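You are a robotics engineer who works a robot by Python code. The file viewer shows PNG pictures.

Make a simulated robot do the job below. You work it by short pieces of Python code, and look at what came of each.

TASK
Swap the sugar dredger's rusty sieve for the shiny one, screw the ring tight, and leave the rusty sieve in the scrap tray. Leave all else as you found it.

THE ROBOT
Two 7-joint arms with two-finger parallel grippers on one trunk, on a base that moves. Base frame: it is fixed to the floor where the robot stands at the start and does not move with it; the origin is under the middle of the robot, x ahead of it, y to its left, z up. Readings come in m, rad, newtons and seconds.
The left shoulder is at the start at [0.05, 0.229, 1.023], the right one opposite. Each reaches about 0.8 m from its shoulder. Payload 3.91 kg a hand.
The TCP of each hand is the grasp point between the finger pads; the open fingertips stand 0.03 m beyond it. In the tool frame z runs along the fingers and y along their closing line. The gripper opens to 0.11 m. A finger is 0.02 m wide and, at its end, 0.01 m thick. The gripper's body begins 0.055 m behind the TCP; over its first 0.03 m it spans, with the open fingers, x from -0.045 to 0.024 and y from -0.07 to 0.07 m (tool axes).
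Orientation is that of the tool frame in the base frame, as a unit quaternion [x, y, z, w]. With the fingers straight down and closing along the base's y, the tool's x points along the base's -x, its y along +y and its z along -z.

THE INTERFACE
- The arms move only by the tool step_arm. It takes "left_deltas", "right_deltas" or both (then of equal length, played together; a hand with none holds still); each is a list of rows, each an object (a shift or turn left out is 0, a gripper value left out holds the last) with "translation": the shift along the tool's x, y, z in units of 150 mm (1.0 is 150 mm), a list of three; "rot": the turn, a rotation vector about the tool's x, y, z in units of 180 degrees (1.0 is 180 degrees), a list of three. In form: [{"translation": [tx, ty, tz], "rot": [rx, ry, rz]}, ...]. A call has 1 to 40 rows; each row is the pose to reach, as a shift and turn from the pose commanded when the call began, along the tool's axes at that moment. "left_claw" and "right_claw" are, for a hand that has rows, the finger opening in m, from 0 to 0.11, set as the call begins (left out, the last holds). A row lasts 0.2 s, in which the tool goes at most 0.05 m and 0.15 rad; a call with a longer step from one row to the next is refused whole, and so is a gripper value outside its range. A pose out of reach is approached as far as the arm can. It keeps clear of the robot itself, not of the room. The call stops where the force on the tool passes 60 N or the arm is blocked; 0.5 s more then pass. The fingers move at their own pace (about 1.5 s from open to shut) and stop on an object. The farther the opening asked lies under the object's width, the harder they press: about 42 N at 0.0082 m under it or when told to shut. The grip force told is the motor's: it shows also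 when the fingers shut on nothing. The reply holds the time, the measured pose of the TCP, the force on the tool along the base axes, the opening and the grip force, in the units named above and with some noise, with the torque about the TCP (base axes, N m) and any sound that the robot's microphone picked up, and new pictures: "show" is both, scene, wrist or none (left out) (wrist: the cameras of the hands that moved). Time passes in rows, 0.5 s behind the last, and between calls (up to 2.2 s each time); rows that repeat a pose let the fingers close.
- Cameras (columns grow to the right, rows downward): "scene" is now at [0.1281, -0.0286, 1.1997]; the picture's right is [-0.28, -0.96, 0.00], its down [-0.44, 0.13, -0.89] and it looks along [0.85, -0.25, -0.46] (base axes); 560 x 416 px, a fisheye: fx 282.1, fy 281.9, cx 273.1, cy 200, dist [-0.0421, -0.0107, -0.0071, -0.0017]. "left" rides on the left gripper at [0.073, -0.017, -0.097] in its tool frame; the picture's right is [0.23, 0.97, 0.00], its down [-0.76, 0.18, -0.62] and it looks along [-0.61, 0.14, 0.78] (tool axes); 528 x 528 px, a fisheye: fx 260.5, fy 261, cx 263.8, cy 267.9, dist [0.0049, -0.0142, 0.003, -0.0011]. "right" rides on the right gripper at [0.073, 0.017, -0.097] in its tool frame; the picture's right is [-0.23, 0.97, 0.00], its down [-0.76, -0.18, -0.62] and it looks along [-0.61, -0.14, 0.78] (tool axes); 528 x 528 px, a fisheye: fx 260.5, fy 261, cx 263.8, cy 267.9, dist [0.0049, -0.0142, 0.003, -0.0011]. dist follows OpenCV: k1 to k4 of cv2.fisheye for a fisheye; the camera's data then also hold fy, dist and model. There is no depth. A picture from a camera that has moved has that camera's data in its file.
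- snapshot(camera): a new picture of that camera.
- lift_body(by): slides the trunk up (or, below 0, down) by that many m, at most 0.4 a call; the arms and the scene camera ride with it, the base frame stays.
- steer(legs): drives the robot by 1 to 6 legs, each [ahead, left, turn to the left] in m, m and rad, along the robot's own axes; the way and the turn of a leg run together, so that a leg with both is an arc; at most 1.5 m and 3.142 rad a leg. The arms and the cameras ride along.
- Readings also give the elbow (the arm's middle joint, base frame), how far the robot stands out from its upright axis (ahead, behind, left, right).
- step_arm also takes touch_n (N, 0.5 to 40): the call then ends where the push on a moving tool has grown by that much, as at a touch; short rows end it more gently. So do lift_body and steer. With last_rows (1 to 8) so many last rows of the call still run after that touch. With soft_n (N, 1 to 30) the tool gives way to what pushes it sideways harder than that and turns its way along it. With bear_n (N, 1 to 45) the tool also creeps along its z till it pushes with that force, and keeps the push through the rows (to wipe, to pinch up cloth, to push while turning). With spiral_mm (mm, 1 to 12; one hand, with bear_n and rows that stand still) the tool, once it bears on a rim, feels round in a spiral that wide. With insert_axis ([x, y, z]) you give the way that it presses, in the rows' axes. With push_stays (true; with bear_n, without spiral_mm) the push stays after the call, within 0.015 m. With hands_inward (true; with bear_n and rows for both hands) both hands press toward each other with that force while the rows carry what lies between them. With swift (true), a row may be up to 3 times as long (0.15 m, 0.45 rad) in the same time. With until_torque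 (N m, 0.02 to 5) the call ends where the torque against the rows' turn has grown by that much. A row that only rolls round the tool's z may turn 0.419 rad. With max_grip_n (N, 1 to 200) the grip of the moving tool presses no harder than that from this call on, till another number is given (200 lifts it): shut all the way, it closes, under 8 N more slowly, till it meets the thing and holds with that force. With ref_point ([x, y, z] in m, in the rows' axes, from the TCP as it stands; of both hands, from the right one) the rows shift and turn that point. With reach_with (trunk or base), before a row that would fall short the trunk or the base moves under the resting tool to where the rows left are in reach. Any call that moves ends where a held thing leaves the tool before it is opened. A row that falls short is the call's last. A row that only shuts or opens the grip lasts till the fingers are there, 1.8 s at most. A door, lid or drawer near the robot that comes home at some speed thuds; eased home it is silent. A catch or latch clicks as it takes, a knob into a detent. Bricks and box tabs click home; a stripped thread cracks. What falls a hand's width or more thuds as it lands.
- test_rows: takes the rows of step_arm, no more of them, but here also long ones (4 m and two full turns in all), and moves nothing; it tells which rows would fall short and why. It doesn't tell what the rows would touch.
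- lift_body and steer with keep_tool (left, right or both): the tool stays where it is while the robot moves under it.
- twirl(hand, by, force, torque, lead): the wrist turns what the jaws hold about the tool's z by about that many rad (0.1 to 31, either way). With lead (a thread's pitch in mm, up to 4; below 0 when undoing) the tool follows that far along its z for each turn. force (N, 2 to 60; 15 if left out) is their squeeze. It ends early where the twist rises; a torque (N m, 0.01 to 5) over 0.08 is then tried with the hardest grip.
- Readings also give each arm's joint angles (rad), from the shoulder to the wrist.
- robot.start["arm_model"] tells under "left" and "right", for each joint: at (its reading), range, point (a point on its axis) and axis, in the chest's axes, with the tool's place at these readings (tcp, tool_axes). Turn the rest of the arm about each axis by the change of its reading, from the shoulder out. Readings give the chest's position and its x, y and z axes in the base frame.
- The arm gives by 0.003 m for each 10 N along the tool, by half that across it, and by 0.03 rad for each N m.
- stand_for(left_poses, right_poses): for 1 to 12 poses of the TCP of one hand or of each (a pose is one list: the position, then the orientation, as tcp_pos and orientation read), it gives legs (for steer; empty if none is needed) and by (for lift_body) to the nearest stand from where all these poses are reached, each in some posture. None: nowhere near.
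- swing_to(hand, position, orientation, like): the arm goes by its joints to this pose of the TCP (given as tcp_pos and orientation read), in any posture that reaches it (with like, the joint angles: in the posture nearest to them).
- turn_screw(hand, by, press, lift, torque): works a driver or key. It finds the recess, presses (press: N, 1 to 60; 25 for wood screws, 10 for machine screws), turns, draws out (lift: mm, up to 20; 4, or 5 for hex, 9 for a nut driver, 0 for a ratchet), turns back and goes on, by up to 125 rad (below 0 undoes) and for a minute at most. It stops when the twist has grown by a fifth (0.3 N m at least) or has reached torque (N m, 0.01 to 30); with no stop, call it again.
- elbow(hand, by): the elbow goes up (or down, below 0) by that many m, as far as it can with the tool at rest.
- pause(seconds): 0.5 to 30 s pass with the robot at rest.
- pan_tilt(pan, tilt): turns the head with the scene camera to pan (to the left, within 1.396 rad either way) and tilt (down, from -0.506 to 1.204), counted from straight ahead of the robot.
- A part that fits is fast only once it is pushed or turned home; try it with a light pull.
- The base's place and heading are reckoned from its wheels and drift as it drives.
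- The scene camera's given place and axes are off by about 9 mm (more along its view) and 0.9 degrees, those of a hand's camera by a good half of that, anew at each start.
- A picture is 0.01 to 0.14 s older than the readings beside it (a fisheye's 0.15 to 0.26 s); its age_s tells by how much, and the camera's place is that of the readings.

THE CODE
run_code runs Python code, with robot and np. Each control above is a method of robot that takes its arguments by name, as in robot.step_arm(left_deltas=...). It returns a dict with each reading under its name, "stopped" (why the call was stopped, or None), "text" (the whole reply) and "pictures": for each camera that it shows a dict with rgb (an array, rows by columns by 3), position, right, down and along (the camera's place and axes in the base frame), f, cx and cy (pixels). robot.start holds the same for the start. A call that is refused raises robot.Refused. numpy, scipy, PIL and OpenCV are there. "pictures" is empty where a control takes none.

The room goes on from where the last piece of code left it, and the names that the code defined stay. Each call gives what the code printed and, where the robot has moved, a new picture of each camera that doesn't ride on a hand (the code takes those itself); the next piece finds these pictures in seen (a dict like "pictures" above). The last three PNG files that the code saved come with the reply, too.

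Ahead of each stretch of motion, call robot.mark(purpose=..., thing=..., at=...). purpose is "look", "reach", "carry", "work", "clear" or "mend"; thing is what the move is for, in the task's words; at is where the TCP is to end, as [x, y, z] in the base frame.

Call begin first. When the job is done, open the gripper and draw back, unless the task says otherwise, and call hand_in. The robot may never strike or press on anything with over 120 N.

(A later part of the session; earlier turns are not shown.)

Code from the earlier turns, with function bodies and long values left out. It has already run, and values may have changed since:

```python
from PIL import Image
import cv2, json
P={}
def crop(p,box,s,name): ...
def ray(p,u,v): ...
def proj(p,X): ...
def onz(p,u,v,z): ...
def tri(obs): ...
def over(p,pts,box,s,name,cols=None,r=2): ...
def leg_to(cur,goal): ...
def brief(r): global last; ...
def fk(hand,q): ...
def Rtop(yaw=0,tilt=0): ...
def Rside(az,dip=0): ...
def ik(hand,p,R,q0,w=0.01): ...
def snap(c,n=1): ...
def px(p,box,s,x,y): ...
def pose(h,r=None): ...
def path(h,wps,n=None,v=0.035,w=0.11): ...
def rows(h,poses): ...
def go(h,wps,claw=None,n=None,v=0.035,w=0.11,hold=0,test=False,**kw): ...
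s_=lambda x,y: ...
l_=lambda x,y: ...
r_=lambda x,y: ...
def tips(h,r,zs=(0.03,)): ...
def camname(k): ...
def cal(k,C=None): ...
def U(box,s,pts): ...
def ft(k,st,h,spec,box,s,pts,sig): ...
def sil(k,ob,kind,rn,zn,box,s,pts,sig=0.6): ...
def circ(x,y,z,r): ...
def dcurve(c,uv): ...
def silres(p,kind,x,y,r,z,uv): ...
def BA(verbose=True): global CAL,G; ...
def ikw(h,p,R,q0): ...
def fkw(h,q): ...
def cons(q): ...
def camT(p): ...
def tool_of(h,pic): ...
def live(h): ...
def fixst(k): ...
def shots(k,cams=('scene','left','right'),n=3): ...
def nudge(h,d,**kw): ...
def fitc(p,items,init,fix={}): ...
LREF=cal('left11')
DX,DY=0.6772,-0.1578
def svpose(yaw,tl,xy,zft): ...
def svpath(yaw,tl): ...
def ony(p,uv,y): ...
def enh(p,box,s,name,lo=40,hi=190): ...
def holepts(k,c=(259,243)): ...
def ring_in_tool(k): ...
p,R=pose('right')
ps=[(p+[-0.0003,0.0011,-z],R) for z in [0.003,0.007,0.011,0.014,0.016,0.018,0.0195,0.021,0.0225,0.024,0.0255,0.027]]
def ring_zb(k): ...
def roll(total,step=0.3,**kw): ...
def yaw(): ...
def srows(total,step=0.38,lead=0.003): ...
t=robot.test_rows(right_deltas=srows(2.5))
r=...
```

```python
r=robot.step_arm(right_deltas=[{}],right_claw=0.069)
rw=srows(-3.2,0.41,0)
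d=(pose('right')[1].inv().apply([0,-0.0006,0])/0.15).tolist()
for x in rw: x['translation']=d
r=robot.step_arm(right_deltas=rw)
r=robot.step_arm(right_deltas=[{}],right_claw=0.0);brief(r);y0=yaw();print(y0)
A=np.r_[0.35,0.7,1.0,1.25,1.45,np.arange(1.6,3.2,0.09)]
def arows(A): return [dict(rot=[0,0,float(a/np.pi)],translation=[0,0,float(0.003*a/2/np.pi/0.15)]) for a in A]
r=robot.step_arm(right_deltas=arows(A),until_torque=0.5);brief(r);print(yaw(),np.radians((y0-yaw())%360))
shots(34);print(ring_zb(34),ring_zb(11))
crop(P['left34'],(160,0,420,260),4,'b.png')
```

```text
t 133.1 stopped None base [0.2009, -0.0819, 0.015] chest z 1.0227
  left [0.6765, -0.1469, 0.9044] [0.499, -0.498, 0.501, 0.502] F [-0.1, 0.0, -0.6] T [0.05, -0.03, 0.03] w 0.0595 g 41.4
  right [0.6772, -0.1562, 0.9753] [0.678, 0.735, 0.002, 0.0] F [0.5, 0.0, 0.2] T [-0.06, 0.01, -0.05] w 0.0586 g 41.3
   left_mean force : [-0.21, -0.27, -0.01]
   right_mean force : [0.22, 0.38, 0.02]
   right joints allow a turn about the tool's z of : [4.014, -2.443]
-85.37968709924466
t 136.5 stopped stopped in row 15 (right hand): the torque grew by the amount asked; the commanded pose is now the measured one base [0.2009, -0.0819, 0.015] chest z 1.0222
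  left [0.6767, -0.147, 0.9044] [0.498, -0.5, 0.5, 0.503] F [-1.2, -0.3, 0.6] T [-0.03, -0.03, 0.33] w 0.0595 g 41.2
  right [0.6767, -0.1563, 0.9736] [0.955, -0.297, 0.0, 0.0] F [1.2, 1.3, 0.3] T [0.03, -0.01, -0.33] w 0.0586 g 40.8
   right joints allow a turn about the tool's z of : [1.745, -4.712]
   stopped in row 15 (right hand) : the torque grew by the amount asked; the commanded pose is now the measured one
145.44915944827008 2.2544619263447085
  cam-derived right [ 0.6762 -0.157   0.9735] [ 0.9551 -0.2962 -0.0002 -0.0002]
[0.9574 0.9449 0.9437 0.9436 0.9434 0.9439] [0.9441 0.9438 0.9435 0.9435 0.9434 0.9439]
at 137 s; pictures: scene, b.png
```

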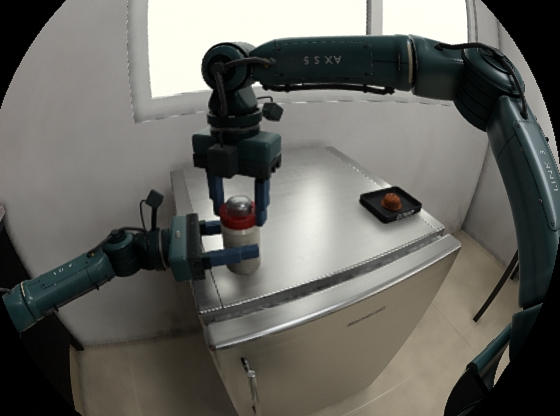

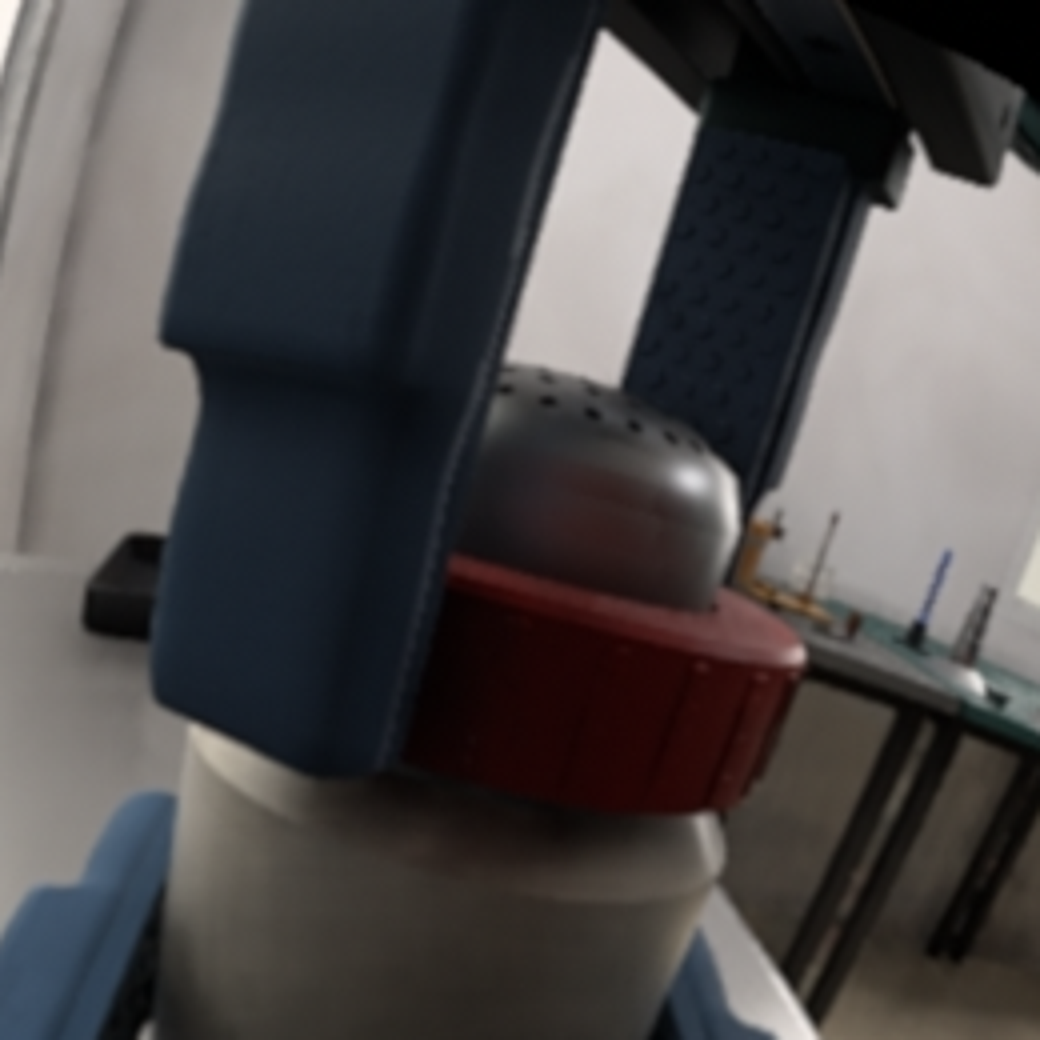

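```python
y1=yaw()
r=robot.step_arm(right_deltas=arows(np.arange(0.02,0.301,0.02)),until_torque=0.55);brief(r);print(yaw(),np.radians((y1-yaw())))
shots(35);print(ring_zb(35))
crop(P['left35'],(160,0,420,260),4,'b.png')
Image.fromarray(np.hstack([P['scene'+k]['rgb'][180:285,205:280] for k in('10','34','35')])).resize((1350,630),Image.BICUBIC).save('c.png')
```

```text
t 137.9 stopped stopped in row 5 (right hand): the torque grew by the amount asked; the commanded pose is now the measured one base [0.2009, -0.0819, 0.015] chest z 1.0223
  left [0.6763, -0.1468, 0.9044] [0.49, -0.506, 0.493, 0.51] F [1.7, 0.0, 0.1] T [-0.05, -0.05, -0.06] w 0.0595 g 41.8
  right [0.6762, -0.156, 0.9736] [0.951, -0.311, 0.001, 0.002] F [0.4, -0.1, 0.6] T [-0.06, 0.02, 0.04] w 0.0586 g 40.8
   right joints allow a turn about the tool's z of : [1.571, -4.712]
   stopped in row 5 (right hand) : the torque grew by the amount asked; the commanded pose is now the measured one
143.78229298477027 0.029092307979145658
  cam-derived right [ 0.6754 -0.1557  0.9729] [ 0.9507 -0.3101  0.0002  0.0004]
[0.9572 0.9541 0.9437 0.9436 0.9435 0.9438]
at 138 s; pictures: scene, b.png, c.png
```

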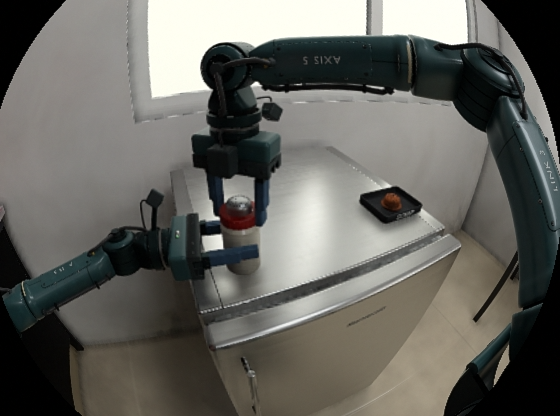

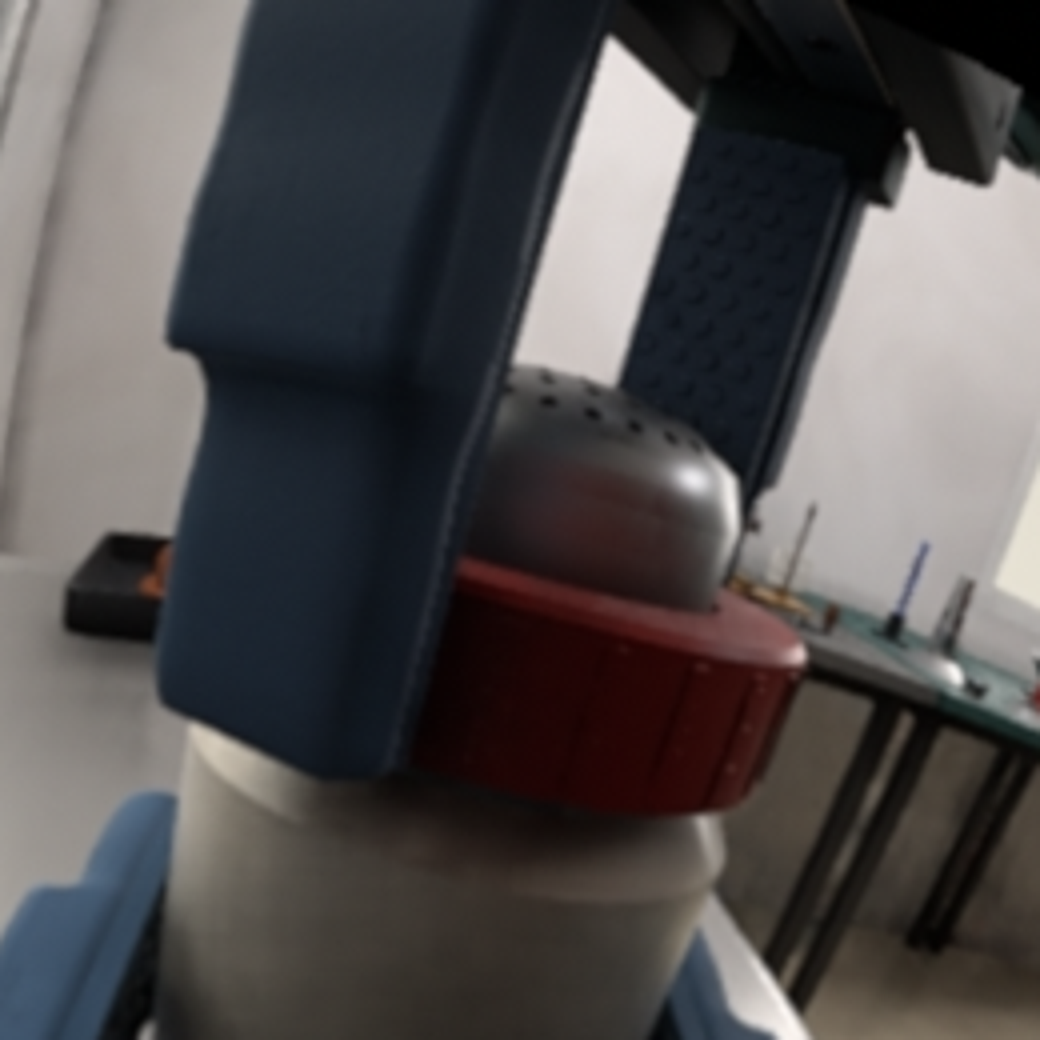

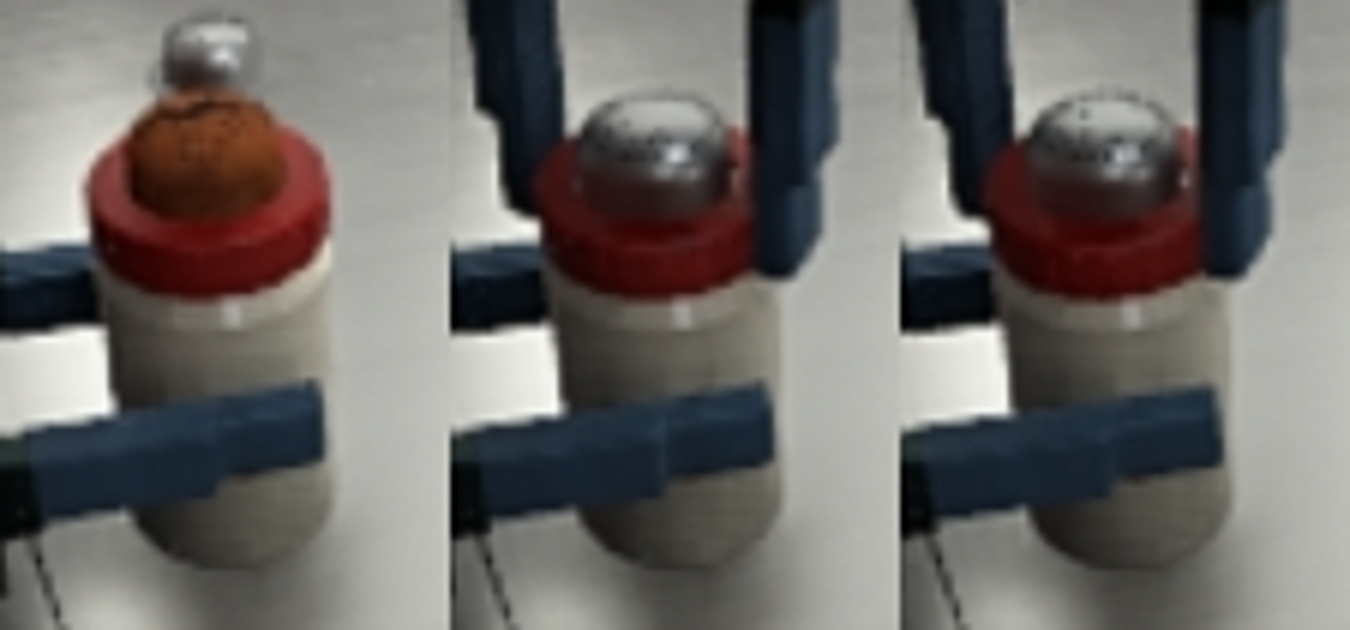

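```python
robot.mark(purpose="clear",thing="sugar dredger",at=[0.63,-0.27,1.08])
r=robot.step_arm(right_deltas=[{}],right_claw=0.075,left_deltas=[{}],left_claw=0.078);brief(r)
p,R=pose('right');pl,Rl=pose('left')
pr_=path('right',[(p+[0,0,0.045],R),(p+[-0.005,-0.015,0.075],R),([0.63,-0.27,1.07],Rtop(-170))],n=14)
pl_=path('left',[(pl+Rl.apply([0,0,-0.075]),Rl),(pl+[-0.01,0.125,0.03],Rl)],n=14)
a=dict(right_deltas=rows('right',pr_),left_deltas=rows('left',pl_))
t=robot.test_rows(**a);print(t['text'])
if 'every row' in t['text']:
    r=robot.step_arm(**a,right_claw=0.11,left_claw=0.11);brief(r)
shots(36)
crop(P['left36'],(120,60,400,340),4,'a.png');crop(P['right36'],(0,0,528,528),2,'b.png')
Image.fromarray(np.vstack([P['scene'+k]['rgb'][170:290,190:440] for k in('8','36')])).resize((1125,1080),Image.BICUBIC).save('c.png')
```

```text
t 138.4 stopped None base [0.2009, -0.0819, 0.015] chest z 1.0223
  left [0.6763, -0.1468, 0.9044] [0.491, -0.506, 0.494, 0.51] F [-2.3, 0.5, -0.2] T [0.05, 0.07, -0.01] w 0.078 g 0.1
  right [0.6762, -0.156, 0.9736] [0.951, -0.311, 0.001, 0.002] F [-0.3, -0.7, 0.1] T [0.03, -0.02, 0.06] w 0.0751 g 0.0
   left_mean force : [0.35, 0.06, -0.14]
   right_mean force : [0.02, -0.19, -0.38]
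   left joints allow a turn about the tool's z of : [1.92, -5.585]
   right joints allow a turn about the tool's z of : [1.571, -4.712]
every row is in reach
t 141.6 stopped None base [0.2009, -0.0819, 0.015] chest z 1.0249
  left [0.6663, -0.0213, 0.9347] [0.49, -0.507, 0.493, 0.511] F [-0.1, -0.1, -0.1] T [-0.01, -0.01, -0.01] w 0.1101 g 0.1
  right [0.6299, -0.2716, 1.0707] [0.996, 0.088, 0.003, -0.004] F [-0.4, -0.2, -0.6] T [-0.03, 0.02, 0.0] w 0.1097 g 0.0
   left joints allow a turn about the tool's z of : [1.92, -5.411]
   right joints allow a turn about the tool's z of : [2.618, -3.84]
  cam-derived right [ 0.6299 -0.2707  1.0702] [ 0.996   0.0895  0.0027 -0.0035]
at 142 s; pictures: scene, a.png, b.png, c.png
```

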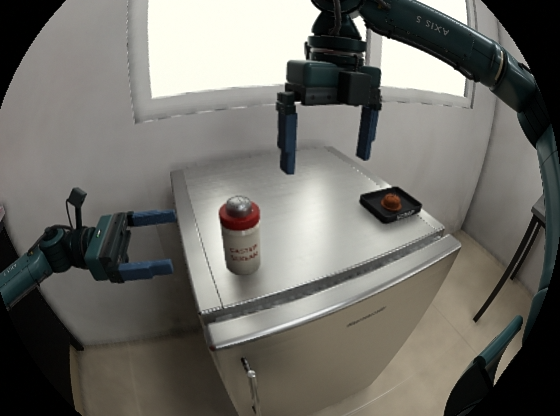

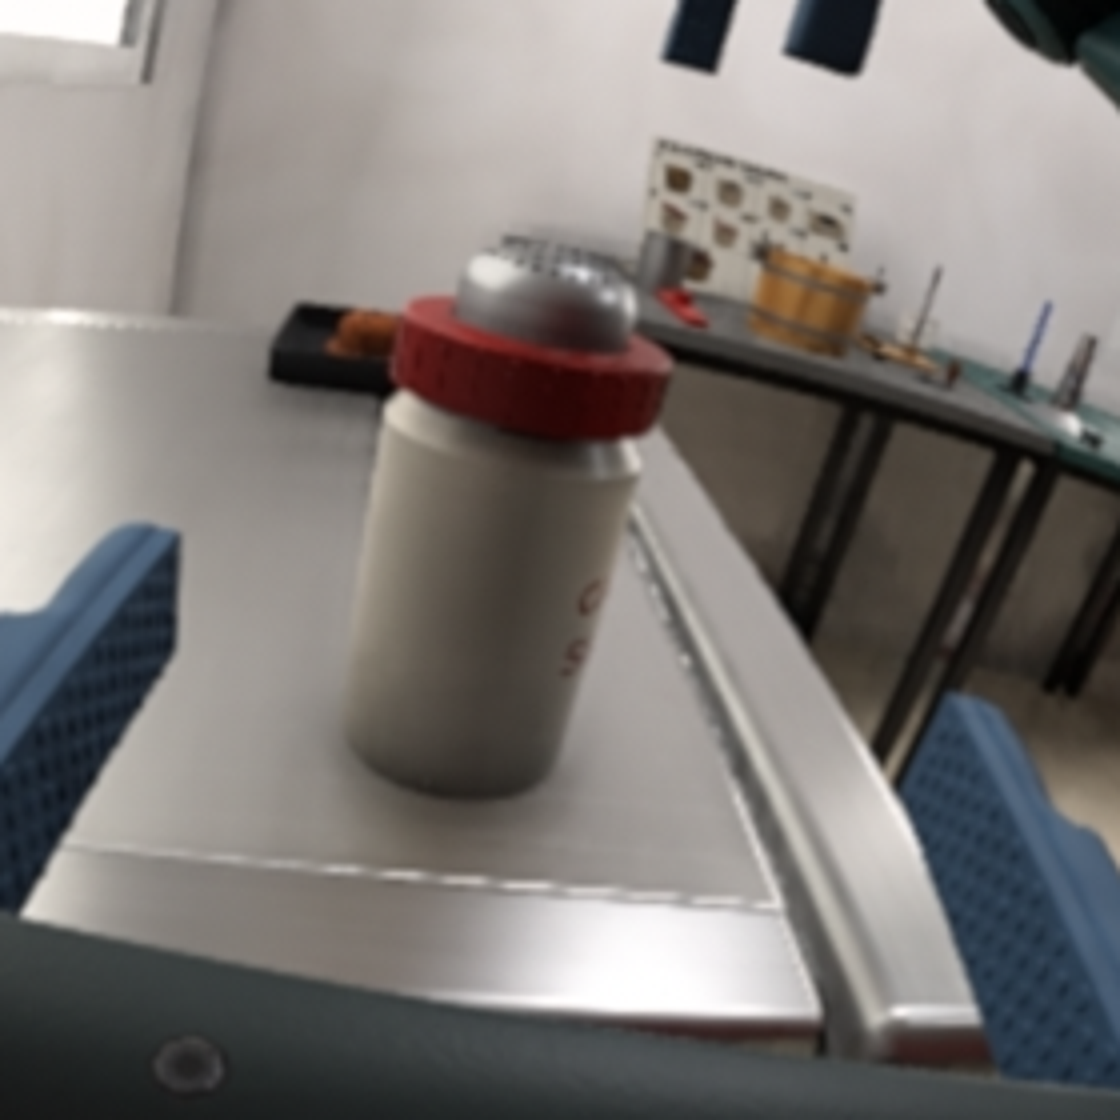

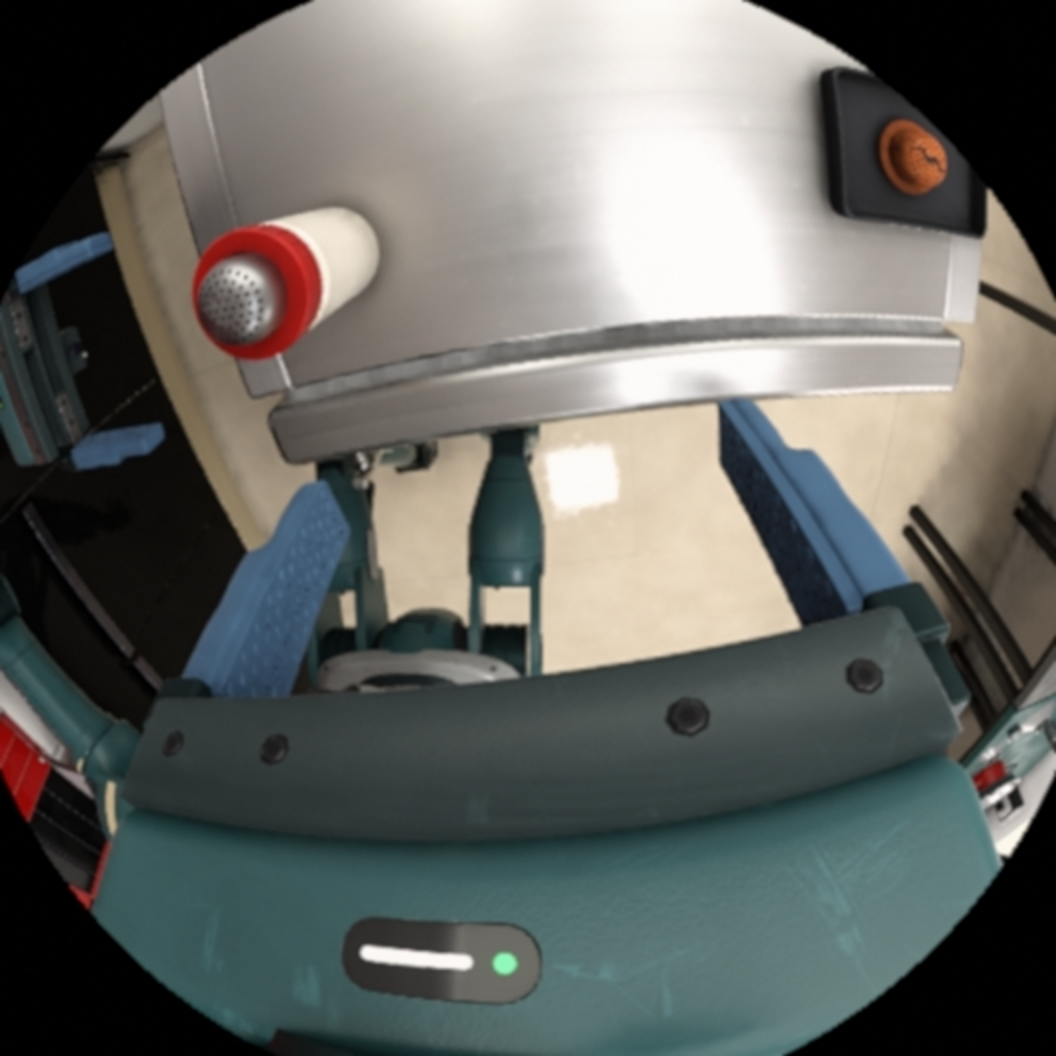

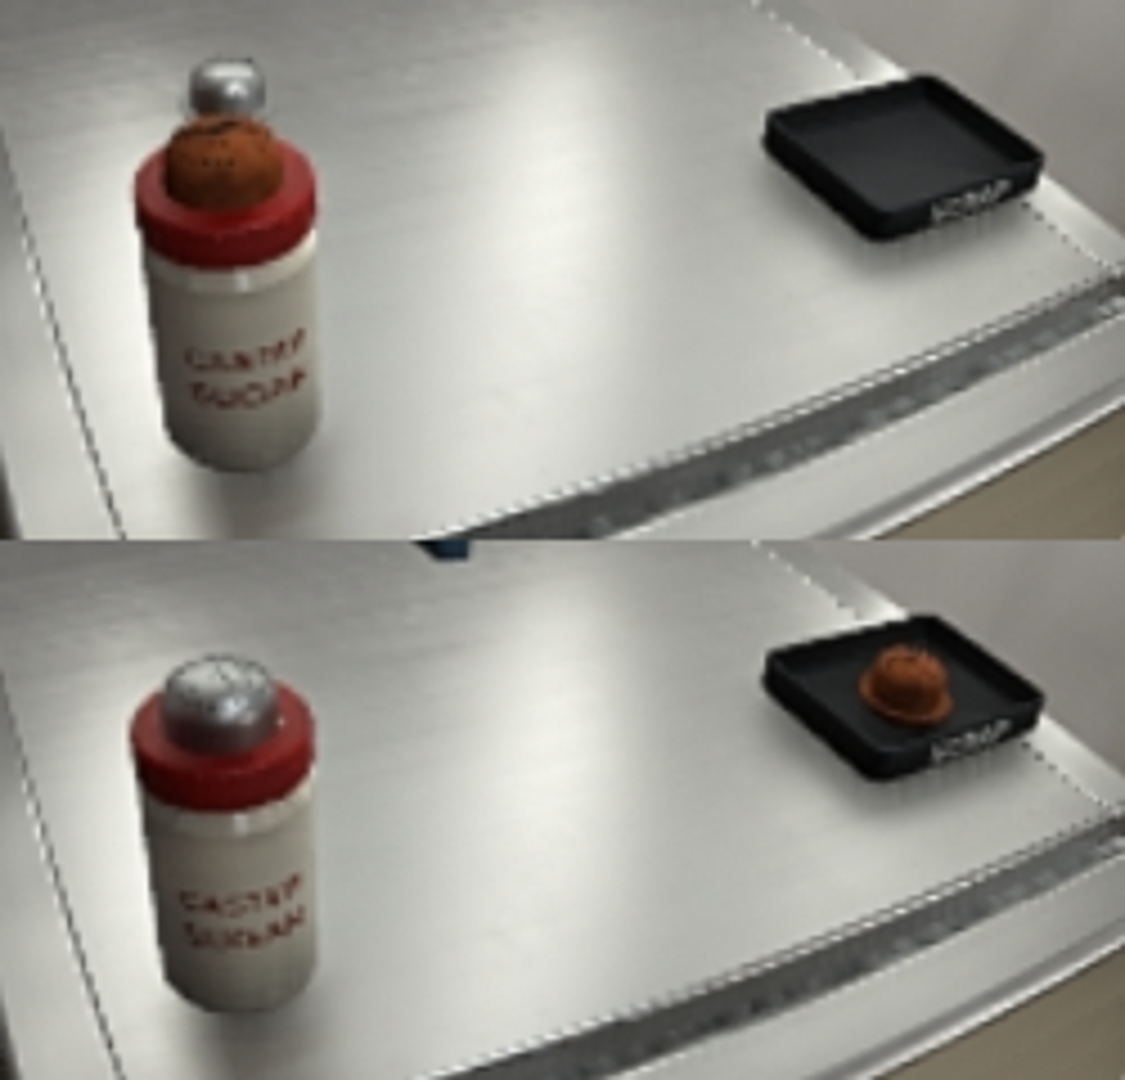

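Request:
hand_in()

```text
Handed in.
```

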